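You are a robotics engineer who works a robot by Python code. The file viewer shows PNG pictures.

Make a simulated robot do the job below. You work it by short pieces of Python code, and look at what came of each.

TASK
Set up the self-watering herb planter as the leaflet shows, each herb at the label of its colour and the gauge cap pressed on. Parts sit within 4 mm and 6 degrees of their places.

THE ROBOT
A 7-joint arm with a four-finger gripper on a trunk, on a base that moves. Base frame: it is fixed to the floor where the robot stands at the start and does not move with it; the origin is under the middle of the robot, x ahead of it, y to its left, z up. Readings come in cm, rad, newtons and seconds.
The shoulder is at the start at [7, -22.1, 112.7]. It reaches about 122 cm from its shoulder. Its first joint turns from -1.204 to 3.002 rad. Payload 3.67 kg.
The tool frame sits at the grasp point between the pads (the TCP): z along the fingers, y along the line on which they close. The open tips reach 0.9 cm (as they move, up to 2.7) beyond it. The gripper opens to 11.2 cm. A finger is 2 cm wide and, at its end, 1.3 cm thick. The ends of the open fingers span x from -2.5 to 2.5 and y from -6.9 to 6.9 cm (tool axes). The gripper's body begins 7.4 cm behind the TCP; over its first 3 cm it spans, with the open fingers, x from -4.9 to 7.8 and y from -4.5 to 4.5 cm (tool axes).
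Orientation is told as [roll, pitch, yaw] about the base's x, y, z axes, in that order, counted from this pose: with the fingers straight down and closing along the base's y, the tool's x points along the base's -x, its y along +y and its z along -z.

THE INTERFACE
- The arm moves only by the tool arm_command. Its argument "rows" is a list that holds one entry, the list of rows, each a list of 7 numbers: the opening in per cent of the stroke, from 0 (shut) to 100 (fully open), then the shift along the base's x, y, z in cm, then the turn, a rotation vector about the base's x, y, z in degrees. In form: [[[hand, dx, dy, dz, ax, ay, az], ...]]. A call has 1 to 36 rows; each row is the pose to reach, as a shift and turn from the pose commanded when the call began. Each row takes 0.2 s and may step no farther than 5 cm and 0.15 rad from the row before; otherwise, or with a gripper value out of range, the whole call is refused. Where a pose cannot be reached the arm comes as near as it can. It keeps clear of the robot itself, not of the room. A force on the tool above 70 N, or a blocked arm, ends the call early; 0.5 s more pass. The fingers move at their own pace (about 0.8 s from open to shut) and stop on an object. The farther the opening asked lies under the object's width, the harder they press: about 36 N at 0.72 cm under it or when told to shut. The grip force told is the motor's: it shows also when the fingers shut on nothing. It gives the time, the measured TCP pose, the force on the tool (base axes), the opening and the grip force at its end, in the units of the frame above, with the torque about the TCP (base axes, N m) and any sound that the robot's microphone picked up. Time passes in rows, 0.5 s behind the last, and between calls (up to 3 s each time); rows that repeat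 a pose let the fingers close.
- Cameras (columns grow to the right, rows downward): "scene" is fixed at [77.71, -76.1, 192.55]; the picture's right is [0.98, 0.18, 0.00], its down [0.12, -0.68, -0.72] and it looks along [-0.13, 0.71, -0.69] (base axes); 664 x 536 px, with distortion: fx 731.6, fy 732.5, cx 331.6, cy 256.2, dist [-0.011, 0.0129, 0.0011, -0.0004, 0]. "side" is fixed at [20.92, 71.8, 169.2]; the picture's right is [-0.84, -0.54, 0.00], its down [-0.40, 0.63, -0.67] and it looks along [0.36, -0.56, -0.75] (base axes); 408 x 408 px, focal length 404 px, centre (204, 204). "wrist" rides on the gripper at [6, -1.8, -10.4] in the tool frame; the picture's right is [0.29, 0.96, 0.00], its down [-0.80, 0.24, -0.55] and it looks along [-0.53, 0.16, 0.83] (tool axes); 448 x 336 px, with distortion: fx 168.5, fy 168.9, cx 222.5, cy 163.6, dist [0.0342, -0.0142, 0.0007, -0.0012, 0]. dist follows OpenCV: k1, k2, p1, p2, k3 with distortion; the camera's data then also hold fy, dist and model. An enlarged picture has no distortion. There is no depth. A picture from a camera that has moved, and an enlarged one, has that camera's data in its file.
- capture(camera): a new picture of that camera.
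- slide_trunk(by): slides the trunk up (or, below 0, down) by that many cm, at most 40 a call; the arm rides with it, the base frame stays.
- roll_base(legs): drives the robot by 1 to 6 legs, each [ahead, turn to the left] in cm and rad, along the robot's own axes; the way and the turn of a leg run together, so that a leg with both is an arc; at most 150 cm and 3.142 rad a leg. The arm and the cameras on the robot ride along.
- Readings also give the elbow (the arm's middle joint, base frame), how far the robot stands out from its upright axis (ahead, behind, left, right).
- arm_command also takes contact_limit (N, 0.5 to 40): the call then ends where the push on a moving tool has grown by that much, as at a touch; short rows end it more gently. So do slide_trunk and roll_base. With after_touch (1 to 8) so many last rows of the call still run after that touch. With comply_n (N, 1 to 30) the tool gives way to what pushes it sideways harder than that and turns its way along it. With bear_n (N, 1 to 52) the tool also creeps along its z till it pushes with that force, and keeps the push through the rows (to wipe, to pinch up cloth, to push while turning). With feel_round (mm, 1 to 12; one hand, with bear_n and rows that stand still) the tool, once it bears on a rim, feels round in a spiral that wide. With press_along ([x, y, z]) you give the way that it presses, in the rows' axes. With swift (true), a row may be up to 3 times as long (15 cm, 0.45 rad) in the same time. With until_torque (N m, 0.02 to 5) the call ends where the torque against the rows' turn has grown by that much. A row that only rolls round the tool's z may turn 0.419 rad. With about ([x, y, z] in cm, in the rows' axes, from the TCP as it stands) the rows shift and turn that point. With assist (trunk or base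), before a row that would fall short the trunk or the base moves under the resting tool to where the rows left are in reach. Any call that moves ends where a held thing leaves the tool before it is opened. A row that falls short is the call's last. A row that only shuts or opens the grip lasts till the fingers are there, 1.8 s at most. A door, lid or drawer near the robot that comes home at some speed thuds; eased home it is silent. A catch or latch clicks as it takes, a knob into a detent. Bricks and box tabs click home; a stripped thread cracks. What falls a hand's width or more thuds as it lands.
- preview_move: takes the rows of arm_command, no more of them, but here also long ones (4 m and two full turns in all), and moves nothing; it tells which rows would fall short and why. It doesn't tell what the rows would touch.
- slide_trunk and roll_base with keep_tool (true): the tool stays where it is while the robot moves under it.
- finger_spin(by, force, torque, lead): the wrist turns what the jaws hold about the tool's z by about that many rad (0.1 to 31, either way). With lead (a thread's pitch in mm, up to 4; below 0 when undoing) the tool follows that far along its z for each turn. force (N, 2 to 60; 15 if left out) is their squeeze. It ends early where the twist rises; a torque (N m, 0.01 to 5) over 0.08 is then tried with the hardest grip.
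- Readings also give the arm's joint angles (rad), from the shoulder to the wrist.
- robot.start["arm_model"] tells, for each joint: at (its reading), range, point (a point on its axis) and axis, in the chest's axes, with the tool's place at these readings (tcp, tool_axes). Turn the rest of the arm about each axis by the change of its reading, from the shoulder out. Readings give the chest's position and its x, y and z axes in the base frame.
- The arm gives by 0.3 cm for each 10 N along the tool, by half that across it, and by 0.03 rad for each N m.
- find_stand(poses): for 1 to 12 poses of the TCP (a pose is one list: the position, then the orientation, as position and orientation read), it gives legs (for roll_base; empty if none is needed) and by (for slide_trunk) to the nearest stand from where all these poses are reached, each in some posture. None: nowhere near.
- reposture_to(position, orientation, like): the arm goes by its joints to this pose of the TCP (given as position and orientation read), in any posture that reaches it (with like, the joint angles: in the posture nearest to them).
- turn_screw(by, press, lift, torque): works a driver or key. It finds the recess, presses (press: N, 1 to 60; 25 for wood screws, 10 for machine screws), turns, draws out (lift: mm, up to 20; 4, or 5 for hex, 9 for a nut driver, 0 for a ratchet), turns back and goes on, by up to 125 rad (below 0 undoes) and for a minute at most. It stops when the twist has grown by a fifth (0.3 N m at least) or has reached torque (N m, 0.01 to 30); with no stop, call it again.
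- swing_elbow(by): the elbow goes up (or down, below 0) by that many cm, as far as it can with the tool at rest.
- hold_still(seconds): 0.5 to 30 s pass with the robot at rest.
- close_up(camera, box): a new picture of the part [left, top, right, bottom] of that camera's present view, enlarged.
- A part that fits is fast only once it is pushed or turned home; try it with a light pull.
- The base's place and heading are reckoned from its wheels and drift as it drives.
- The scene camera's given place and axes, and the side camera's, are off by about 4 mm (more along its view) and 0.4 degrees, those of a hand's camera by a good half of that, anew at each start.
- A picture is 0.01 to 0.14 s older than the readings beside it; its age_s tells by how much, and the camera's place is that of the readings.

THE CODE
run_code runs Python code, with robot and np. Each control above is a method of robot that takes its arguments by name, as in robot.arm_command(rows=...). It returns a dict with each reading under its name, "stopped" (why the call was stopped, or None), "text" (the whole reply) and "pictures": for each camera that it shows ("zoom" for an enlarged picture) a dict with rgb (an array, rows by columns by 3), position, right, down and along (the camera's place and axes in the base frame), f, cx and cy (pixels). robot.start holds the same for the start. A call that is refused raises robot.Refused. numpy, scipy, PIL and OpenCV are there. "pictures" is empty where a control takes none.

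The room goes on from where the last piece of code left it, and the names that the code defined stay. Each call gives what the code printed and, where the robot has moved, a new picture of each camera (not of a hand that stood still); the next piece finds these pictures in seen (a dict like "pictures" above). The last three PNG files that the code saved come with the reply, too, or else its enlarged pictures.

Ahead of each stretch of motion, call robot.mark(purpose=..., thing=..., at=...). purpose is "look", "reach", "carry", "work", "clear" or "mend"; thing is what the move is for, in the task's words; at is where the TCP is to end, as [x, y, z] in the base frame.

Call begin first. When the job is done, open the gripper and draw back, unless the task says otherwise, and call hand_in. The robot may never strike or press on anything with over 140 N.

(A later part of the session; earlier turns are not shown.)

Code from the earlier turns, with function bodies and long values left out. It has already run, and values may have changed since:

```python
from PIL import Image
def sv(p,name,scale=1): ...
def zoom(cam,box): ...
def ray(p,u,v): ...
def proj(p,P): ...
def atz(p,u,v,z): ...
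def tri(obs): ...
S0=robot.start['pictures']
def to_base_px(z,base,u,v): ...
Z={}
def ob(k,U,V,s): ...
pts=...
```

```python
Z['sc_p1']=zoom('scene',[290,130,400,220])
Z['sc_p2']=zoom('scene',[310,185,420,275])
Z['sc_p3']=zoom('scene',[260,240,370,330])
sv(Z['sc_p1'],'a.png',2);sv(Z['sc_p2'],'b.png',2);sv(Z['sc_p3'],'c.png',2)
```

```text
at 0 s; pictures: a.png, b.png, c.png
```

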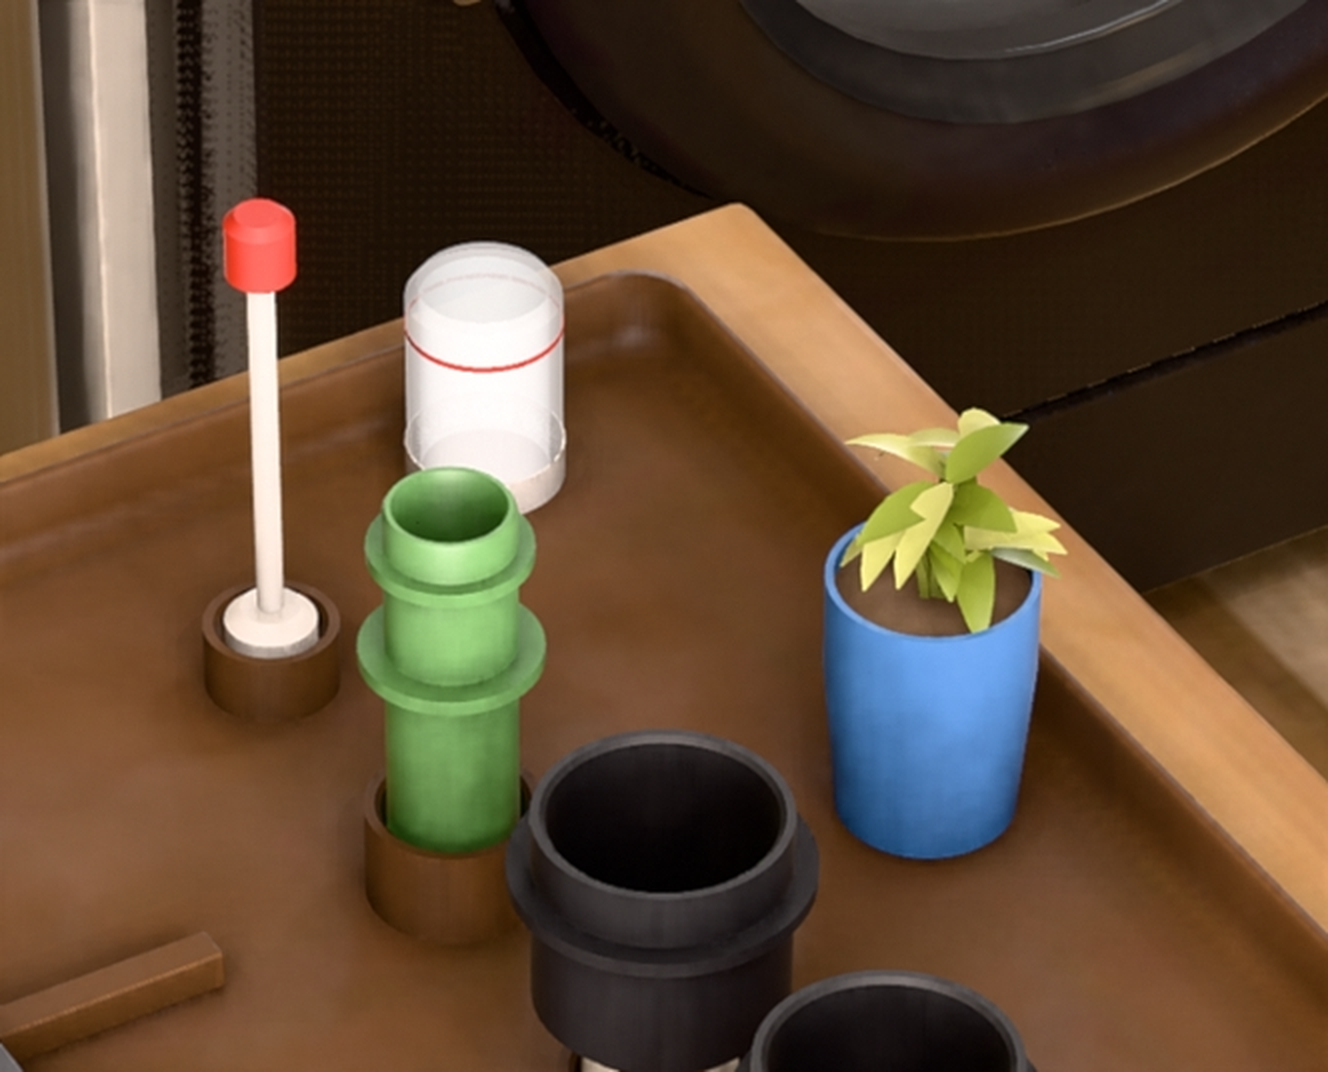

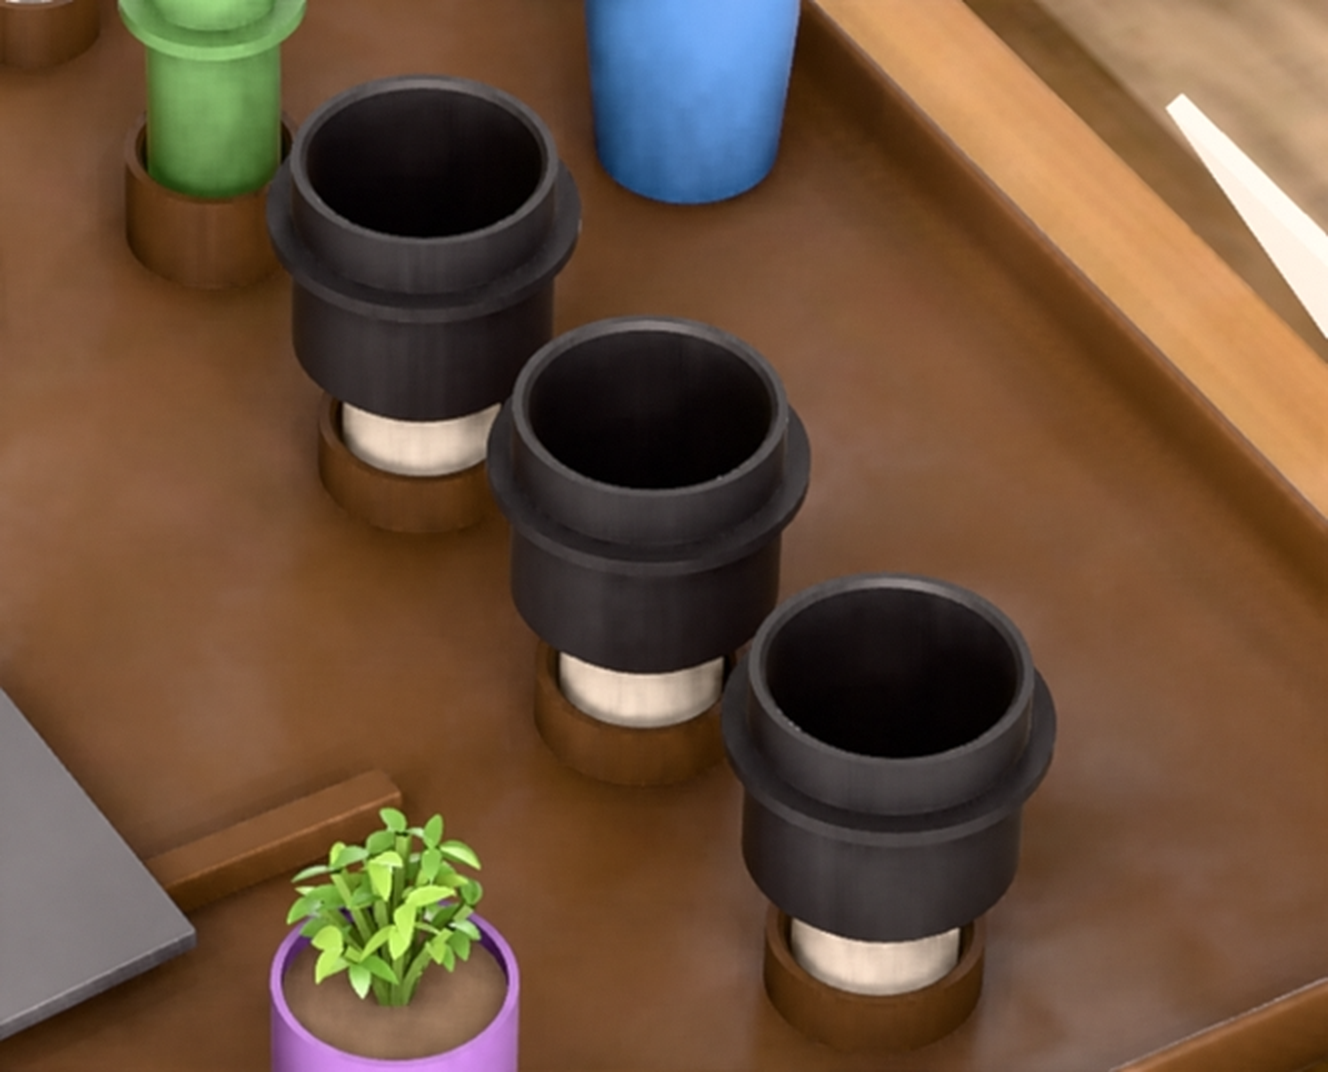

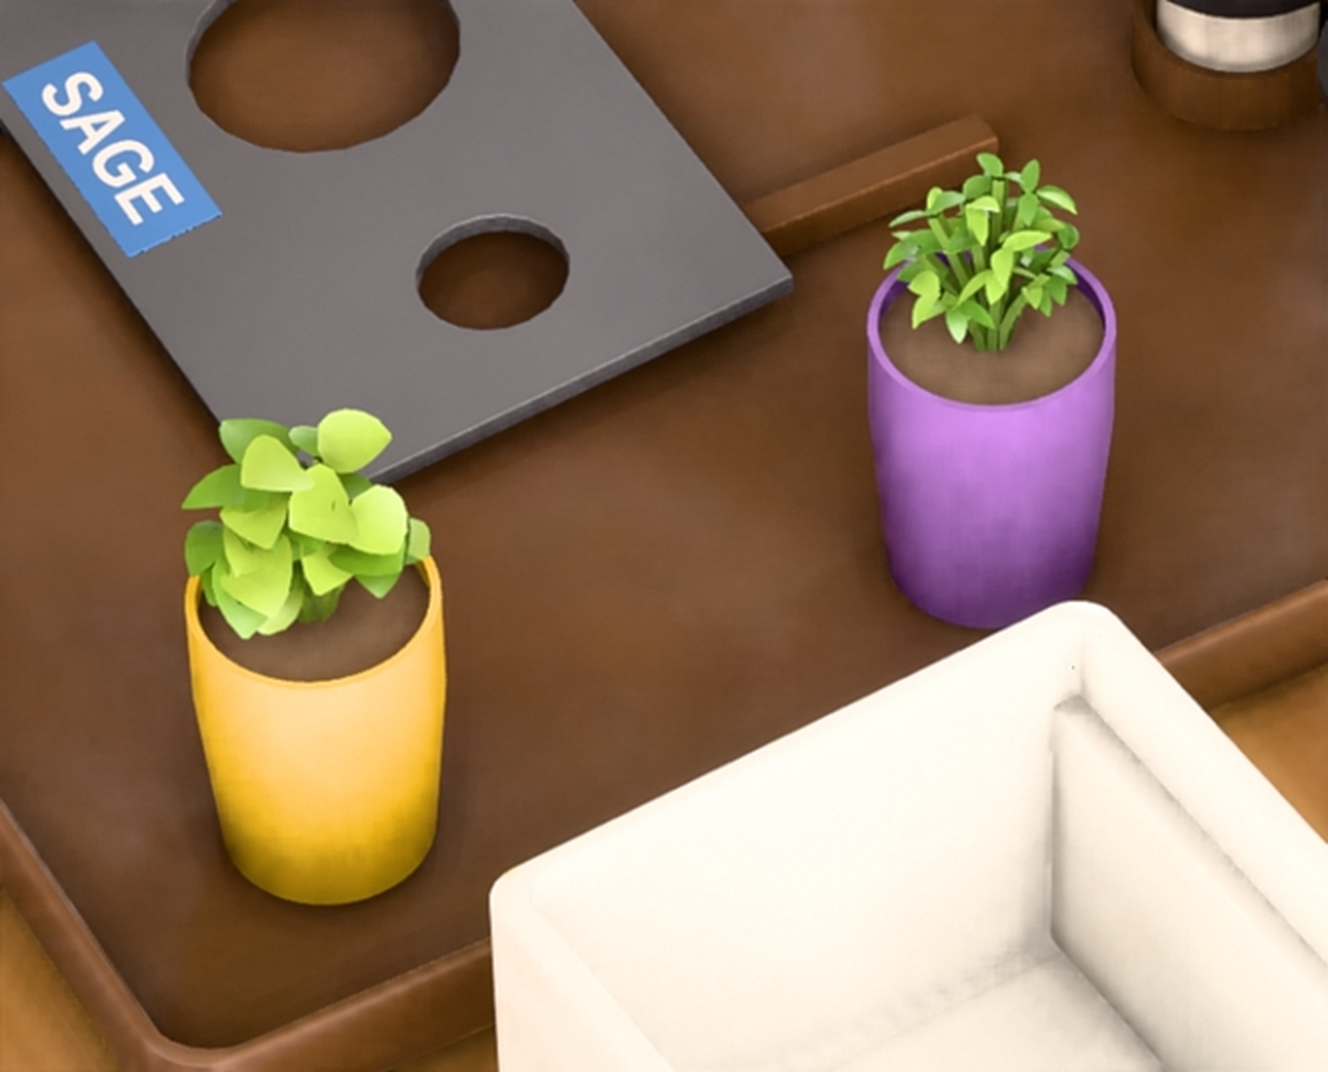

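```python
Z['si_p1']=zoom('side',[72,275,172,375])
Z['si_p2']=zoom('side',[95,198,185,288])
Z['si_p3']=zoom('side',[160,170,240,250])
sv(Z['si_p1'],'a.png',3);sv(Z['si_p2'],'b.png',3);sv(Z['si_p3'],'c.png',3)
```

```text
at 0 s; pictures: a.png, b.png, c.png
```

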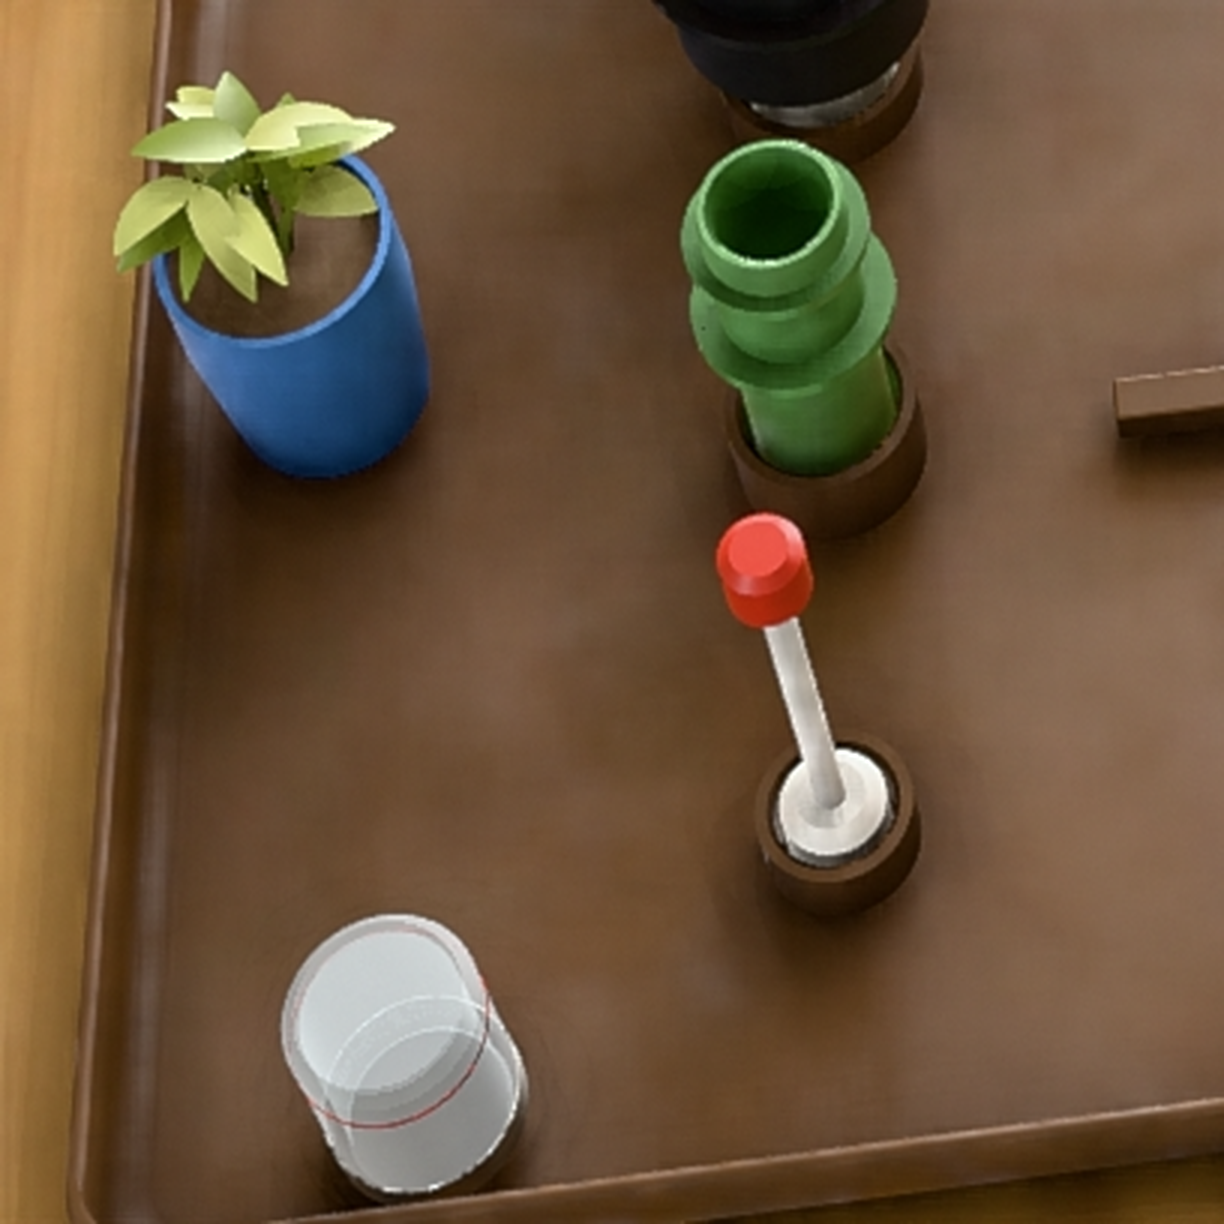

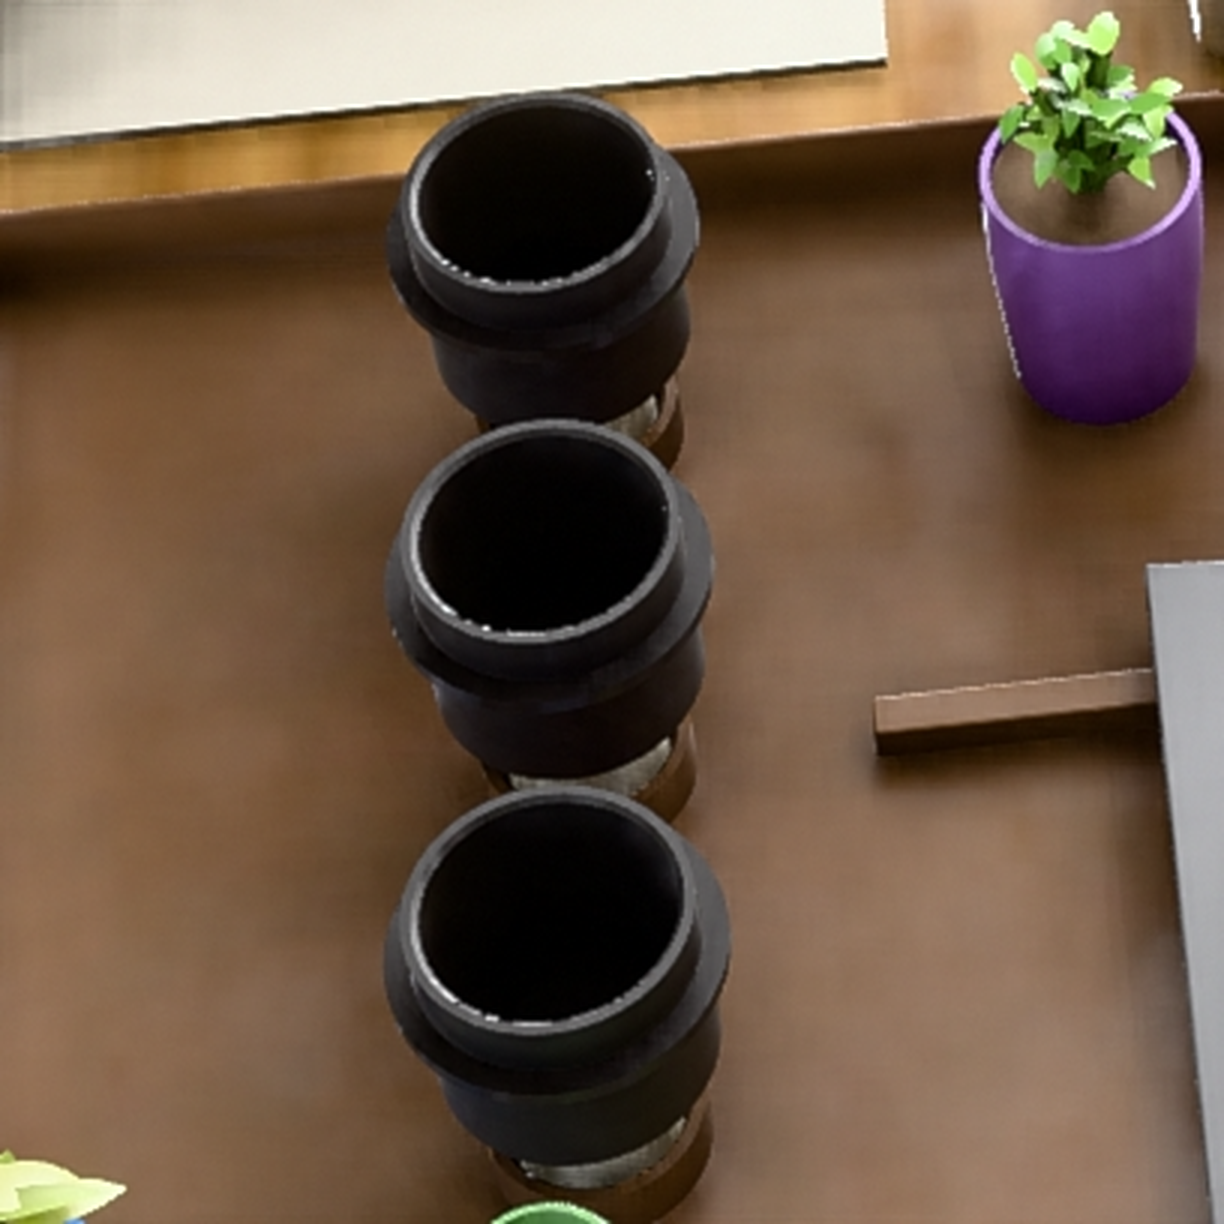

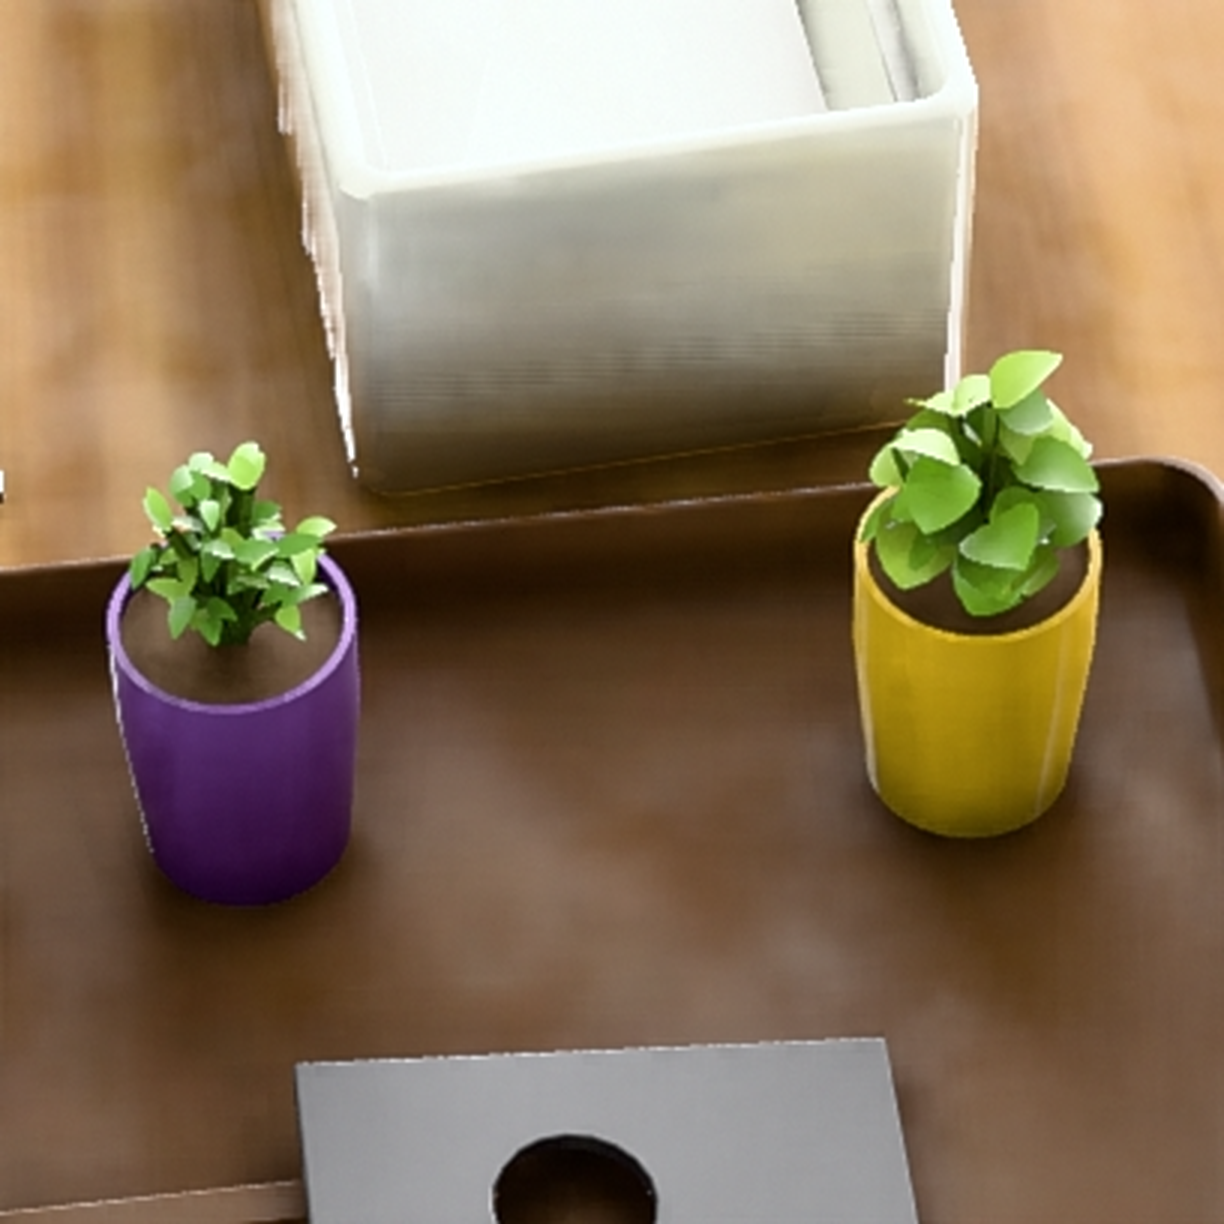

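```python
from scipy.spatial.transform import Rotation as Rot
from scipy.optimize import least_squares
for k in Z: Z[k]['cam']={'sc':'scene','si':'side','wr':'wrist'}[k[:2]]
pts.update({
'cup1':[ob('sc_p2',425.5,163,2),ob('si_p2',553,910,3),ob('wr_parts',463,579,3)],
'cup2':[ob('sc_p2',650.5,409.5,2),ob('si_p2',545,531.5,3)],
'cup3':[ob('sc_p2',891,673,2),ob('si_p2',537.5,192.5,3)],
'tube':[ob('sc_p1',450,509,2),ob('si_p1',771,205,3),ob('wr_parts',710,559,3)],
'float':[ob('sc_p1',259,213,2),ob('si_p1',759,546,3),ob('wr_parts',970,547,3)],
'floatb':[ob('sc_p1',271,617,2),ob('si_p1',833,802,3),ob('wr_parts',947,286,3)],
'capring':[ob('sc_p1',485,321,2),ob('si_p1',388,1025,3)],
'blue':[ob('sc_p1',933,574,2),ob('si_p1',273,243,3),ob('wr_parts',766,667,3)],
'purple':[ob('sc_p3',992,327,2),ob('si_p3',233,622,3)],
'yellow':[ob('sc_p3',314,600,2),ob('si_p3',978,548,3)],
'railA':[ob('sc_deck',974,276,2),ob('si_deck',130,759,3)],
'railB':[ob('sc_p3',979,115,2),ob('si_p2',878,734,3)],
'mat':[ob('sc_tank',668,131,2),ob('si_p2',887,59,3)],
})
def toolR(o): 
    return Rot.from_euler('xyz',o).as_matrix()@np.diag([-1,1,-1.])
CAL={'scene':np.zeros(6),'side':np.zeros(6),'wrist':np.zeros(6)}
def corr(p,cal=None):
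    cal=CAL if cal is None else cal
    c=cal[p['cam']]
    R=np.array([p['right'],p['down'],p['along']],float).T
    U,_,Vt=np.linalg.svd(R);R=U@Vt
    q=dict(p);q['position']=np.array(p['position'],float)+R@c[:3]
    R2=R@Rot.from_rotvec(c[3:]).as_matrix()
    q['right'],q['down'],q['along']=R2.T
    return q
def bundle(pts,extra=None,verbose=True):
    keys=list(pts)
    X0=np.array([tri([(corr(p),u,v) for p,u,v in pts[k]])[0] for k in keys])
    def res(x):
        cal={'scene':x[:6],'side':x[6:12],'wrist':x[12:18]}
        X=x[18:].reshape(-1,3);r=[];cache={}
        for k,P in zip(keys,X):
            for p,u,v in pts[k]:
                if id(p) not in cache: cache[id(p)]=corr(p,cal)
                r+=list((proj(cache[id(p)],P)[0]-[u,v])/0.7)
        for n,s in (('scene',1),('side',1),('wrist',.6)):
            r+=list(cal[n][:3]/(s*np.array([.3,.3,.5])))+list(cal[n][3:]/(s*np.radians(.3)))
        if extra: r+=list(extra(cal,dict(zip(keys,X))))
        return np.array(r)
    x0=np.concatenate([CAL['scene'],CAL['side'],CAL['wrist'],X0.ravel()])
    s=least_squares(res,x0,loss='soft_l1',f_scale=2,x_scale='jac')
    CAL.update({'scene':s.x[:6],'side':s.x[6:12],'wrist':s.x[12:18]})
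    X=dict(zip(keys,s.x[18:].reshape(-1,3)))
    if verbose:
        for n in CAL: print(n,CAL[n][:3],np.degrees(CAL[n][3:]))
        for k in keys: print(k,X[k],[round(float(np.linalg.norm(proj(corr(p),X[k])[0]-[u,v])),1) for p,u,v in pts[k]])
    return X
X=bundle(pts)
```

```text
scene [-0.16  0.03 -0.1 ] [-0.12 -0.25  0.12]
side [ 0.16  0.11 -0.26] [ 0.02 -0.14  0.07]
wrist [-0.02  0.11  0.2 ] [ 0.07  0.06 -0.01]
dA [32.75 40.79 89.18] [0.1, 0.1, 0.1]
dB [40.06 46.79 90.13] [0.1, 0.3, 0.5]
dC [57.56 25.6  90.37] [0.4, 0.4, 0.9]
P1 [33.48 40.46 89.27] [0.0, 0.1, 0.1]
P2 [34.88 41.59 89.46] [0.3, 0.3, 0.7]
P3 [38.08 37.68 89.52] [0.4, 0.4, 0.2]
P4 [36.68 36.55 89.3 ] [0.2, 0.2, 0.5]
T1 [37.33 35.81 89.35] [0.1, 0.2, 0.2]
T3 [41.9  33.06 89.56] [0.1, 0.0, 0.1]
S1 [43.09 28.85 89.41] [0.0, 0.1, 0.1]
S2 [44.45 29.97 89.62] [0.3, 0.4, 0.7]
S3 [47.63 26.13 89.66] [0.2, 0.3, 0.4]
S4 [46.29 24.97 89.47] [0.2, 0.1, 0.4]
h1 [38.9  41.71 89.73] [0.5, 0.3, 0.5]
h2 [42.73 37.08 89.79] [0.2, 0.1, 0.5]
h3 [48.48 30.12 89.85] [0.1, 0.1, 0.3]
h4 [52.49 25.25 89.94] [0.1, 0.3, 0.3]
k1 [44.11 31.71 92.17] [0.1, 0.4, 0.5]
k2 [47.36 34.37 92.6 ] [0.2, 0.4, 0.0]
k3 [46.77 35.11 92.6 ] [0.4, 0.4, 0.3]
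k4 [43.5  32.43 92.15] [0.1, 0.5, 0.4]
cup1 [59.07 39.47 95.88] [0.3, 0.8, 0.6]
cup2 [63.88 33.69 95.9 ] [0.1, 0.1]
cup3 [68.69 27.93 95.91] [0.2, 0.3]
tube [54.25 45.25 97.61] [0.2, 0.2, 0.8]
float [49.75 50.62 99.66] [0.2, 0.5, 0.7]
floatb [49.76 50.63 90.39] [0.3, 0.3, 0.4]
capring [52.58 57.73 92.47] [0.3, 0.3]
blue [62.46 49.11 94.28] [0.2, 0.3, 0.5]
purple [61.66 21.17 94.22] [0.1, 0.1]
yellow [52.34 13.42 94.26] [0.1, 0.2]
railA [50.2  42.36 89.56] [0.4, 0.7]
railB [59.82 30.76 89.61] [0.3, 0.5]
mat [69.73 17.27 88.82] [0.1, 0.1]
at 0 s; pictures: none, as the robot has not moved
```

```python
from PIL import ImageDraw
from scipy.ndimage import map_coordinates, gaussian_filter
def zm(cam,box):
    z=zoom(cam,box); z['cam']=cam; return z
def overlay(p,curves,name,s=2,cols=None,crop=None):
    im=Image.fromarray(p['rgb'].astype('uint8')); im=im.resize((int(im.width*s),int(im.height*s)),Image.LANCZOS)
    d=ImageDraw.Draw(im);q=corr(p)
    for i,c in enumerate(curves):
        uv=proj(q,c)*s; col=(cols[i] if cols else (255,0,0))
        if len(uv)==1: d.ellipse([uv[0,0]-2,uv[0,1]-2,uv[0,0]+2,uv[0,1]+2],outline=col)
        else: d.line([tuple(a-.5) for a in uv],fill=col,width=1)
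    if crop: im=im.crop(crop)
    if name: im.save(name)
    return im
def circ(c,r,n=48,R=None):
    t=np.linspace(0,2*np.pi,n+1); P=r*np.stack([np.cos(t),np.sin(t),0*t],1)
    if R is not None: P=P@R.T
    return np.array(c)+P
def Rz(a): return Rot.from_euler('z',a).as_matrix()
def rectc(c,a,l,w,z,R=None):
    P=np.array([[-l,-w,0],[l,-w,0],[l,w,0],[-l,w,0],[-l,-w,0]])/2
    return P@(Rz(a) if R is None else R).T+[c[0],c[1],z]
# tank frame: u along the length (towards -y end), v away from the robot
# line observations: (pic, U,V,scale, axis(0: const u,1: const v), sign, which, zname)
Lo=[('sc_tank',240,146,2,0,-1,'o','t'),('sc_tank',440,46,2,0,-1,'o','t'),
('sc_tank',560,103,2,1,1,'o','t'),('sc_tank',1060,643,2,1,1,'o','t'),
('sc_tank',820,840,2,0,1,'i','t'),('sc_tank',1030,711,2,0,1,'i','t'),
('sc_tank',310,301,2,1,-1,'i','t'),('sc_tank',750,835,2,1,-1,'i','t'),
('sc_tank',230,389,2,1,-1,'o','b'),('sc_tank',720,994,2,1,-1,'o','b'),
('sc_tank',800,1018,2,0,1,'o','b'),('sc_tank',1040,872,2,0,1,'o','b'),
('si_tank',270,123,3,0,1,'o','t'),('si_tank',600,86,3,0,1,'o','t'),
('si_tank',680,160,3,1,-1,'o','t'),('si_tank',890,815,3,1,-1,'o','t'),
('si_tank',800,882,3,0,-1,'i','t'),('si_tank',256,185,3,1,1,'i','t'),('si_tank',305,355,3,1,1,'i','t'),
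('si_tank',460,1187,3,0,-1,'o','b'),('si_tank',800,1140,3,0,-1,'o','b')]
def tankres(x):
    cx,cy,a,l,w,t,zt,zb=x;r=[]
    for k,U,V,s,ax,sg,wh,zn in Lo:
        P=atz(corr(Z[k]),U/s,V/s,zt if zn=='t' else zb)
        loc=Rz(a).T@(P-[cx,cy,0]); half=[l,w][ax]/2-(t if wh=='i' else 0)
        r.append(loc[ax]-sg*half)
    return r
s=least_squares(tankres,[70,-3,-.88,29,11,.5,96,88.7]);print(s.x,np.degrees(s.x[2]),np.array(s.fun))
TK=s.x.copy()
cx,cy,a,l,w,t,zt,zb=TK
cur=[rectc((cx,cy),a,l,w,zt),rectc((cx,cy),a,l-2*t,w-2*t,zt),rectc((cx,cy),a,l,w,zb)]
overlay(Z['sc_tank'],cur,'a.png',2);overlay(Z['si_tank'],cur,'b.png',3)
print(np.linalg.norm(X['dB']-X['dA']),np.linalg.norm(X['dC']-X['dB']))
```

```text
[70.28 -0.39 -0.81 29.02 10.84  0.57 96.32 88.84] -46.6253710822249 [ 0.12  0.01  0.06  0.06  0.02 -0.08  0.01 -0.1  -0.04  0.09 -0.03 -0.01
  0.07  0.02  0.01  0.02 -0.09  0.06 -0.19  0.   -0.05]
9.50619800255481 27.48380137063945
at 0 s; pictures: a.png, b.png
```

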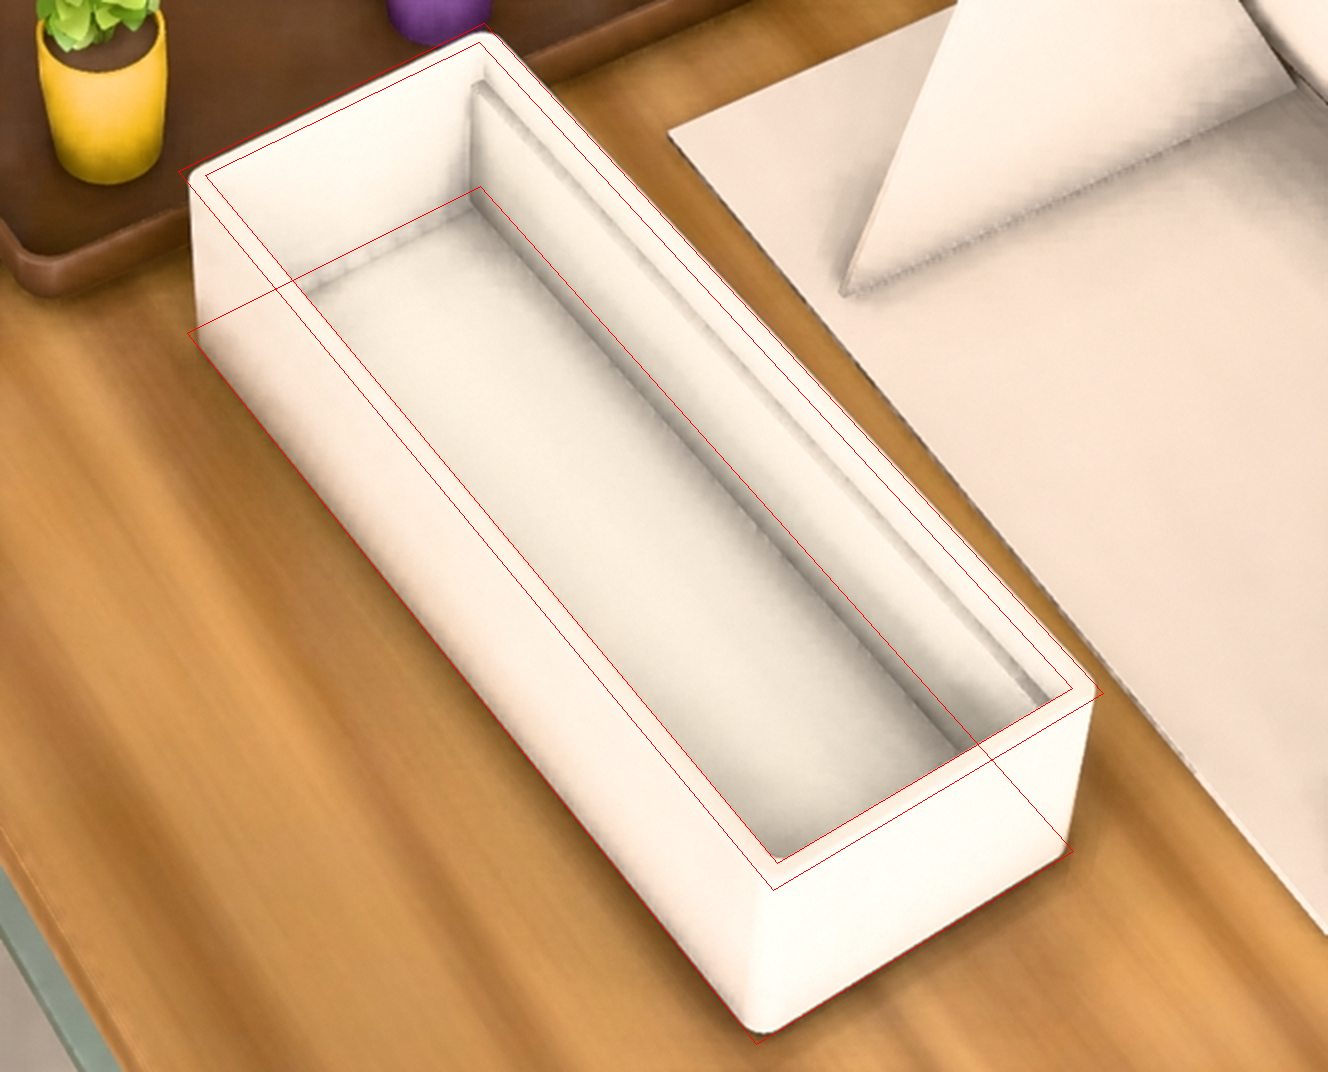

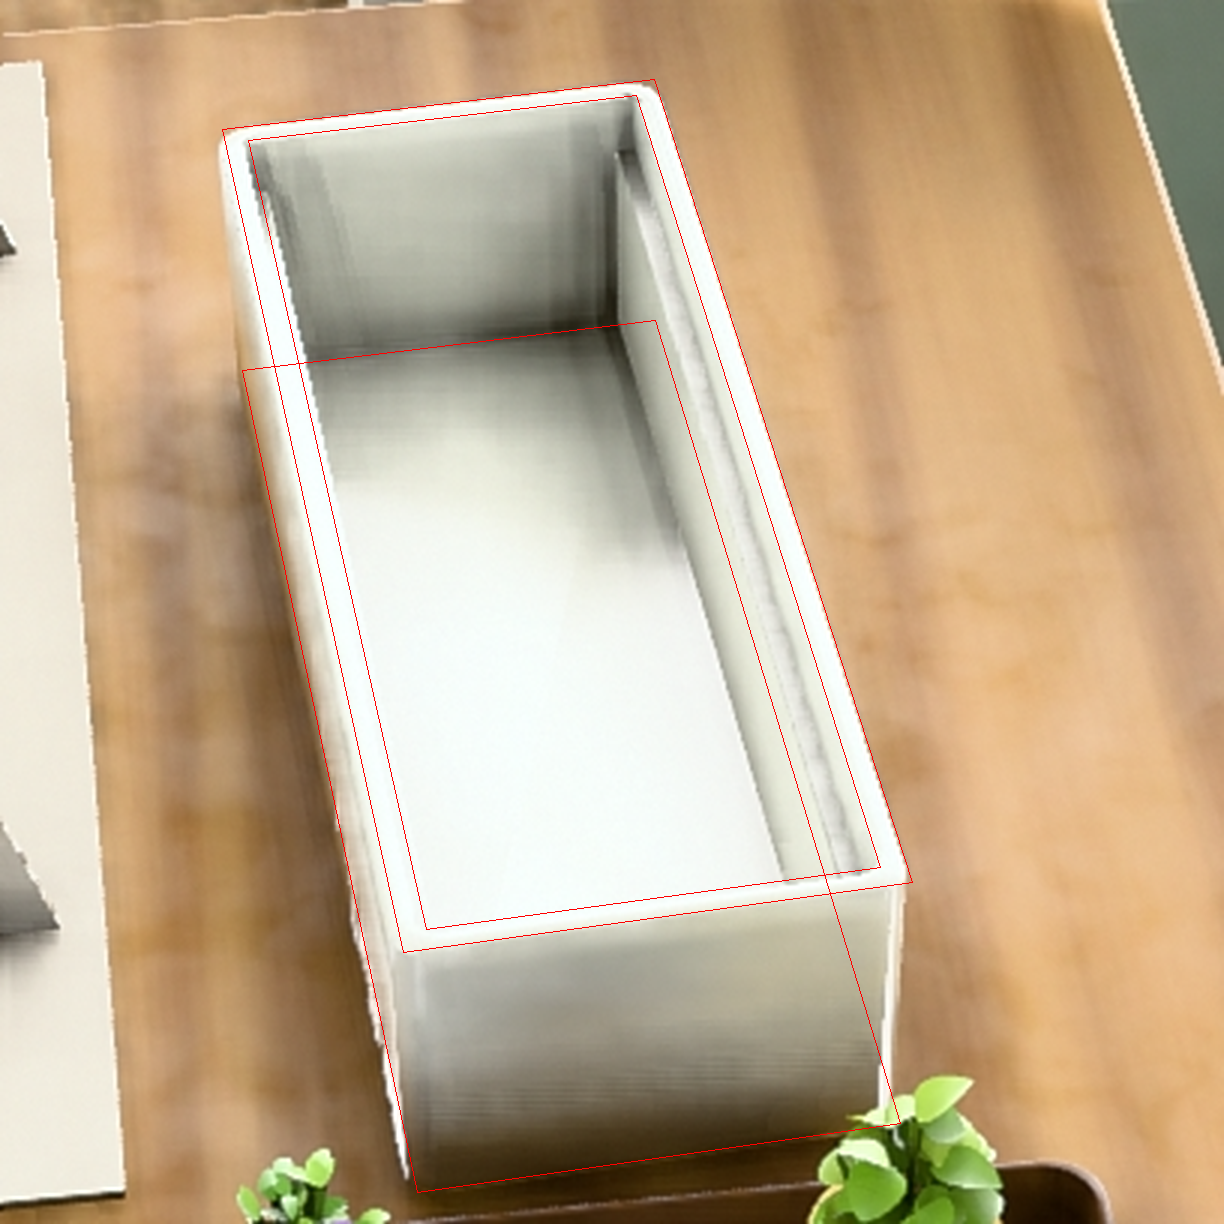

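```python
def rz(k,s,xy,UV,z0=93):
    p=corr(Z[k])
    def f(x): return [np.linalg.norm(atz(p,U/s,V/s,x[1])[:2]-xy[:2])-x[0] for U,V in UV]
    r=least_squares(f,[2,z0]); return 'D %.2f z %.2f'%(2*r.x[0],r.x[1]),np.round(r.fun,2)
print('cup rim o',rz('sc_p2',2,X['cup3'],[(748,673),(1034,673),(891,574),(891,772)]))
print('cup rim i',rz('sc_p2',2,X['cup3'],[(766,673),(1017,673),(891,587),(891,758)]))
print('cup flange top',rz('sc_p2',2,X['cup3'],[(722,718),(1057,718),(888,832)]))
print('cup flange bot',rz('sc_p2',2,X['cup3'],[(723,728),(1056,728),(888,843)]))
print('cup body bot',rz('sc_p2',2,X['cup3'],[(743,845),(1020,845),(880,941)]))
print('cup holder top',rz('sc_p2',2,X['cup3'],[(765,933),(984,933),(875,1008)]))
print('cup holder bot',rz('sc_p2',2,X['cup3'],[(765,972),(983,972),(875,1050)]))
print('wick',rz('sc_p2',2,X['cup3'],[(792,937),(960,937),(875,995)]))
print('tube rim',rz('sc_p1',2,X['tube'],[(382,509),(518,509),(450,467),(450,552)]))
print('tube rim i',rz('sc_p1',2,X['tube'],[(392,509),(508,509),(450,543)]))
print('tube fl1',rz('sc_p1',2,X['tube'],[(364,543),(537,543),(450,597)]))
print('tube fl2',rz('sc_p1',2,X['tube'],[(357,643),(546,643),(451,703)]))
print('tube fl2 b',rz('sc_p1',2,X['tube'],[(357,653),(546,653),(451,713)]))
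print('tube holder top',rz('sc_p1',2,X['tube'],[(364,810),(543,810),(453,867)]))
print('tube holder bot',rz('sc_p1',2,X['tube'],[(366,885),(541,885),(453,945)]))
print('float head',rz('sc_p1',2,X['float'],[(223,223),(296,223),(259,245)]))
print('float head b',rz('sc_p1',2,X['float'],[(225,272),(297,272),(261,294)]))
print('float body',rz('sc_p1',2,X['float'],[(224,620),(319,620),(271,648)]))
print('float holder',rz('sc_p1',2,X['float'],[(202,625),(340,625),(271,668)]))
print('float holder b',rz('sc_p1',2,X['float'],[(205,677),(340,677),(272,720)]))
print('cap ring',rz('sc_p1',2,X['capring'],[(404,321),(566,321),(485,370)]))
print('cap top',rz('sc_p1',2,X['capring'],[(417,282),(552,282),(485,241),(485,322)]))
print('cap bot',rz('sc_p1',2,X['capring'],[(405,466),(566,466),(520,512)]))
print('cap skirt',rz('sc_p1',2,X['capring'],[(404,436),(567,436),(520,481)]))
print('purple rim',rz('sc_p3',2,X['purple'],[(867,327),(1117,327),(992,414)]))
print('purple bot',rz('sc_p3',2,X['purple'],[(888,560),(1097,560),(985,628)]))
print('yellow bot',rz('sc_p3',2,X['yellow'],[(224,828),(436,828),(328,906)]))
print('blue bot',rz('sc_p1',2,X['blue'],[(835,800),(1019,800),(927,859)]))
print('leaf tops',tri([(corr(Z['sc_p3']),348/2,410/2),(corr(Z['si_p3']),1030/3,355/3)]))
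def onplane(p,u,v,P0,n):
    o,d=ray(corr(p),u,v); return o+d*((np.array(P0)-o)@n)/(d@n)
uT=Rz(a)[:,0];vT=Rz(a)[:,1];C=np.array([cx,cy,0])
for k,U,V,s,sg in [('sc_tank',472,87,2,-1),('sc_tank',485,79,2,-1),('sc_tank',470,205,2,-1),('si_tank',617,153,3,1),('si_tank',637,150,3,1)]:
    print(k,Rz(a).T@(onplane(Z[k],U/s,V/s,C+sg*uT*(l/2-t),uT)-C))
Z['si_arm']=zm('side',[290,60,408,340]);sv(Z['si_arm'],'a.png',3)
# leaflet top corners
for o in ([(S0['scene'],408,194),(S0['side'],130.5,124.5)],[(S0['scene'],585,366),(S0['side'],129.6,35)]):
    for p,n in zip(o,('scene','side')): p[0]['cam']=n
    P,e=tri([(corr(p),u,v) for p,u,v in o]);print(P,e,Rz(a).T@(P-C))
```

```text
cup rim o ('D 7.42 z 92.85', array([ 0.2 ,  0.54,  2.07, -2.81]))
cup rim i ('D 6.99 z 92.98', array([ 0.14,  0.45,  1.81, -2.4 ]))
cup flange top ('D 5.47 z 94.95', array([-0.01,  0.01,  0.  ]))
cup flange bot ('D 5.45 z 94.70', array([-0.03,  0.02,  0.  ]))
cup body bot ('D 4.59 z 92.05', array([-0.01,  0.01,  0.  ]))
cup holder top ('D 3.66 z 90.02', array([ 0.02, -0.02, -0.  ]))
cup holder bot ('D 3.67 z 89.04', array([-0.02,  0.02,  0.  ]))
wick ('D 2.81 z 89.91', array([-0.02,  0.01,  0.  ]))
tube rim ('D 2.44 z 97.60', array([-0.01, -0.02,  0.01,  0.01]))
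tube rim i ('D 15.61 z 91.38', array([ 0.39,  0.35, -0.75]))
tube fl1 ('D 18.25 z 89.42', array([ 0.63,  0.58, -1.21]))
tube fl2 ('D 19.07 z 86.62', array([ 0.71,  0.64, -1.35]))
tube fl2 b ('D 3.41 z 94.34', array([ 0.01, -0.01,  0.  ]))
tube holder top ('D 3.28 z 90.70', array([ 0., -0.,  0.]))
tube holder bot ('D 3.24 z 88.83', array([ 0.02, -0.02,  0.  ]))
float head ('D 12.44 z 94.83', array([ 0.28,  0.22, -0.5 ]))
float head b ('D 1.31 z 98.35', array([ 0., -0.,  0.]))
float body ('D 1.79 z 90.36', array([-0.01,  0.01, -0.  ]))
float holder ('D 2.61 z 90.21', array([ 0.01, -0.01,  0.  ]))
float holder b ('D 2.56 z 88.94', array([ 0.01, -0.01,  0.  ]))
cap ring ('D 3.12 z 92.46', array([ 0.01, -0.01,  0.  ]))
cap top ('D 2.60 z 93.41', array([ 0.01, -0.02,  0.01,  0.01]))
cap bot ('D 3.14 z 88.96', array([ 0.02, -0.02,  0.  ]))
cap skirt ('D 3.17 z 89.73', array([ 0.02, -0.02,  0.  ]))
purple rim ('D 3.99 z 94.27', array([ 0., -0., -0.]))
purple bot ('D 3.44 z 89.04', array([-0.04,  0.03,  0.  ]))
yellow bot ('D 3.37 z 89.03', array([-0.,  0., -0.]))
blue bot ('D 3.44 z 88.97', array([-0.04,  0.04,  0.  ]))
leaf tops (array([52.51, 13.08, 98.63]), [0.64, 0.64])
sc_tank [-13.94   4.6   94.51]
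sc_tank [-13.94   5.08  94.58]
sc_tank [-13.94   4.6   89.05]
si_tank [13.94 -4.34 94.68]
si_tank [13.94 -4.85 94.7 ]
[ 73.    19.94 114.84] [0.13, 0.13] [-12.91  15.94 114.84]
[ 99.66 -12.08 115.21] [0.1, 0.1] [ 28.67  13.33 115.21]
at 0 s; pictures: a.png
```

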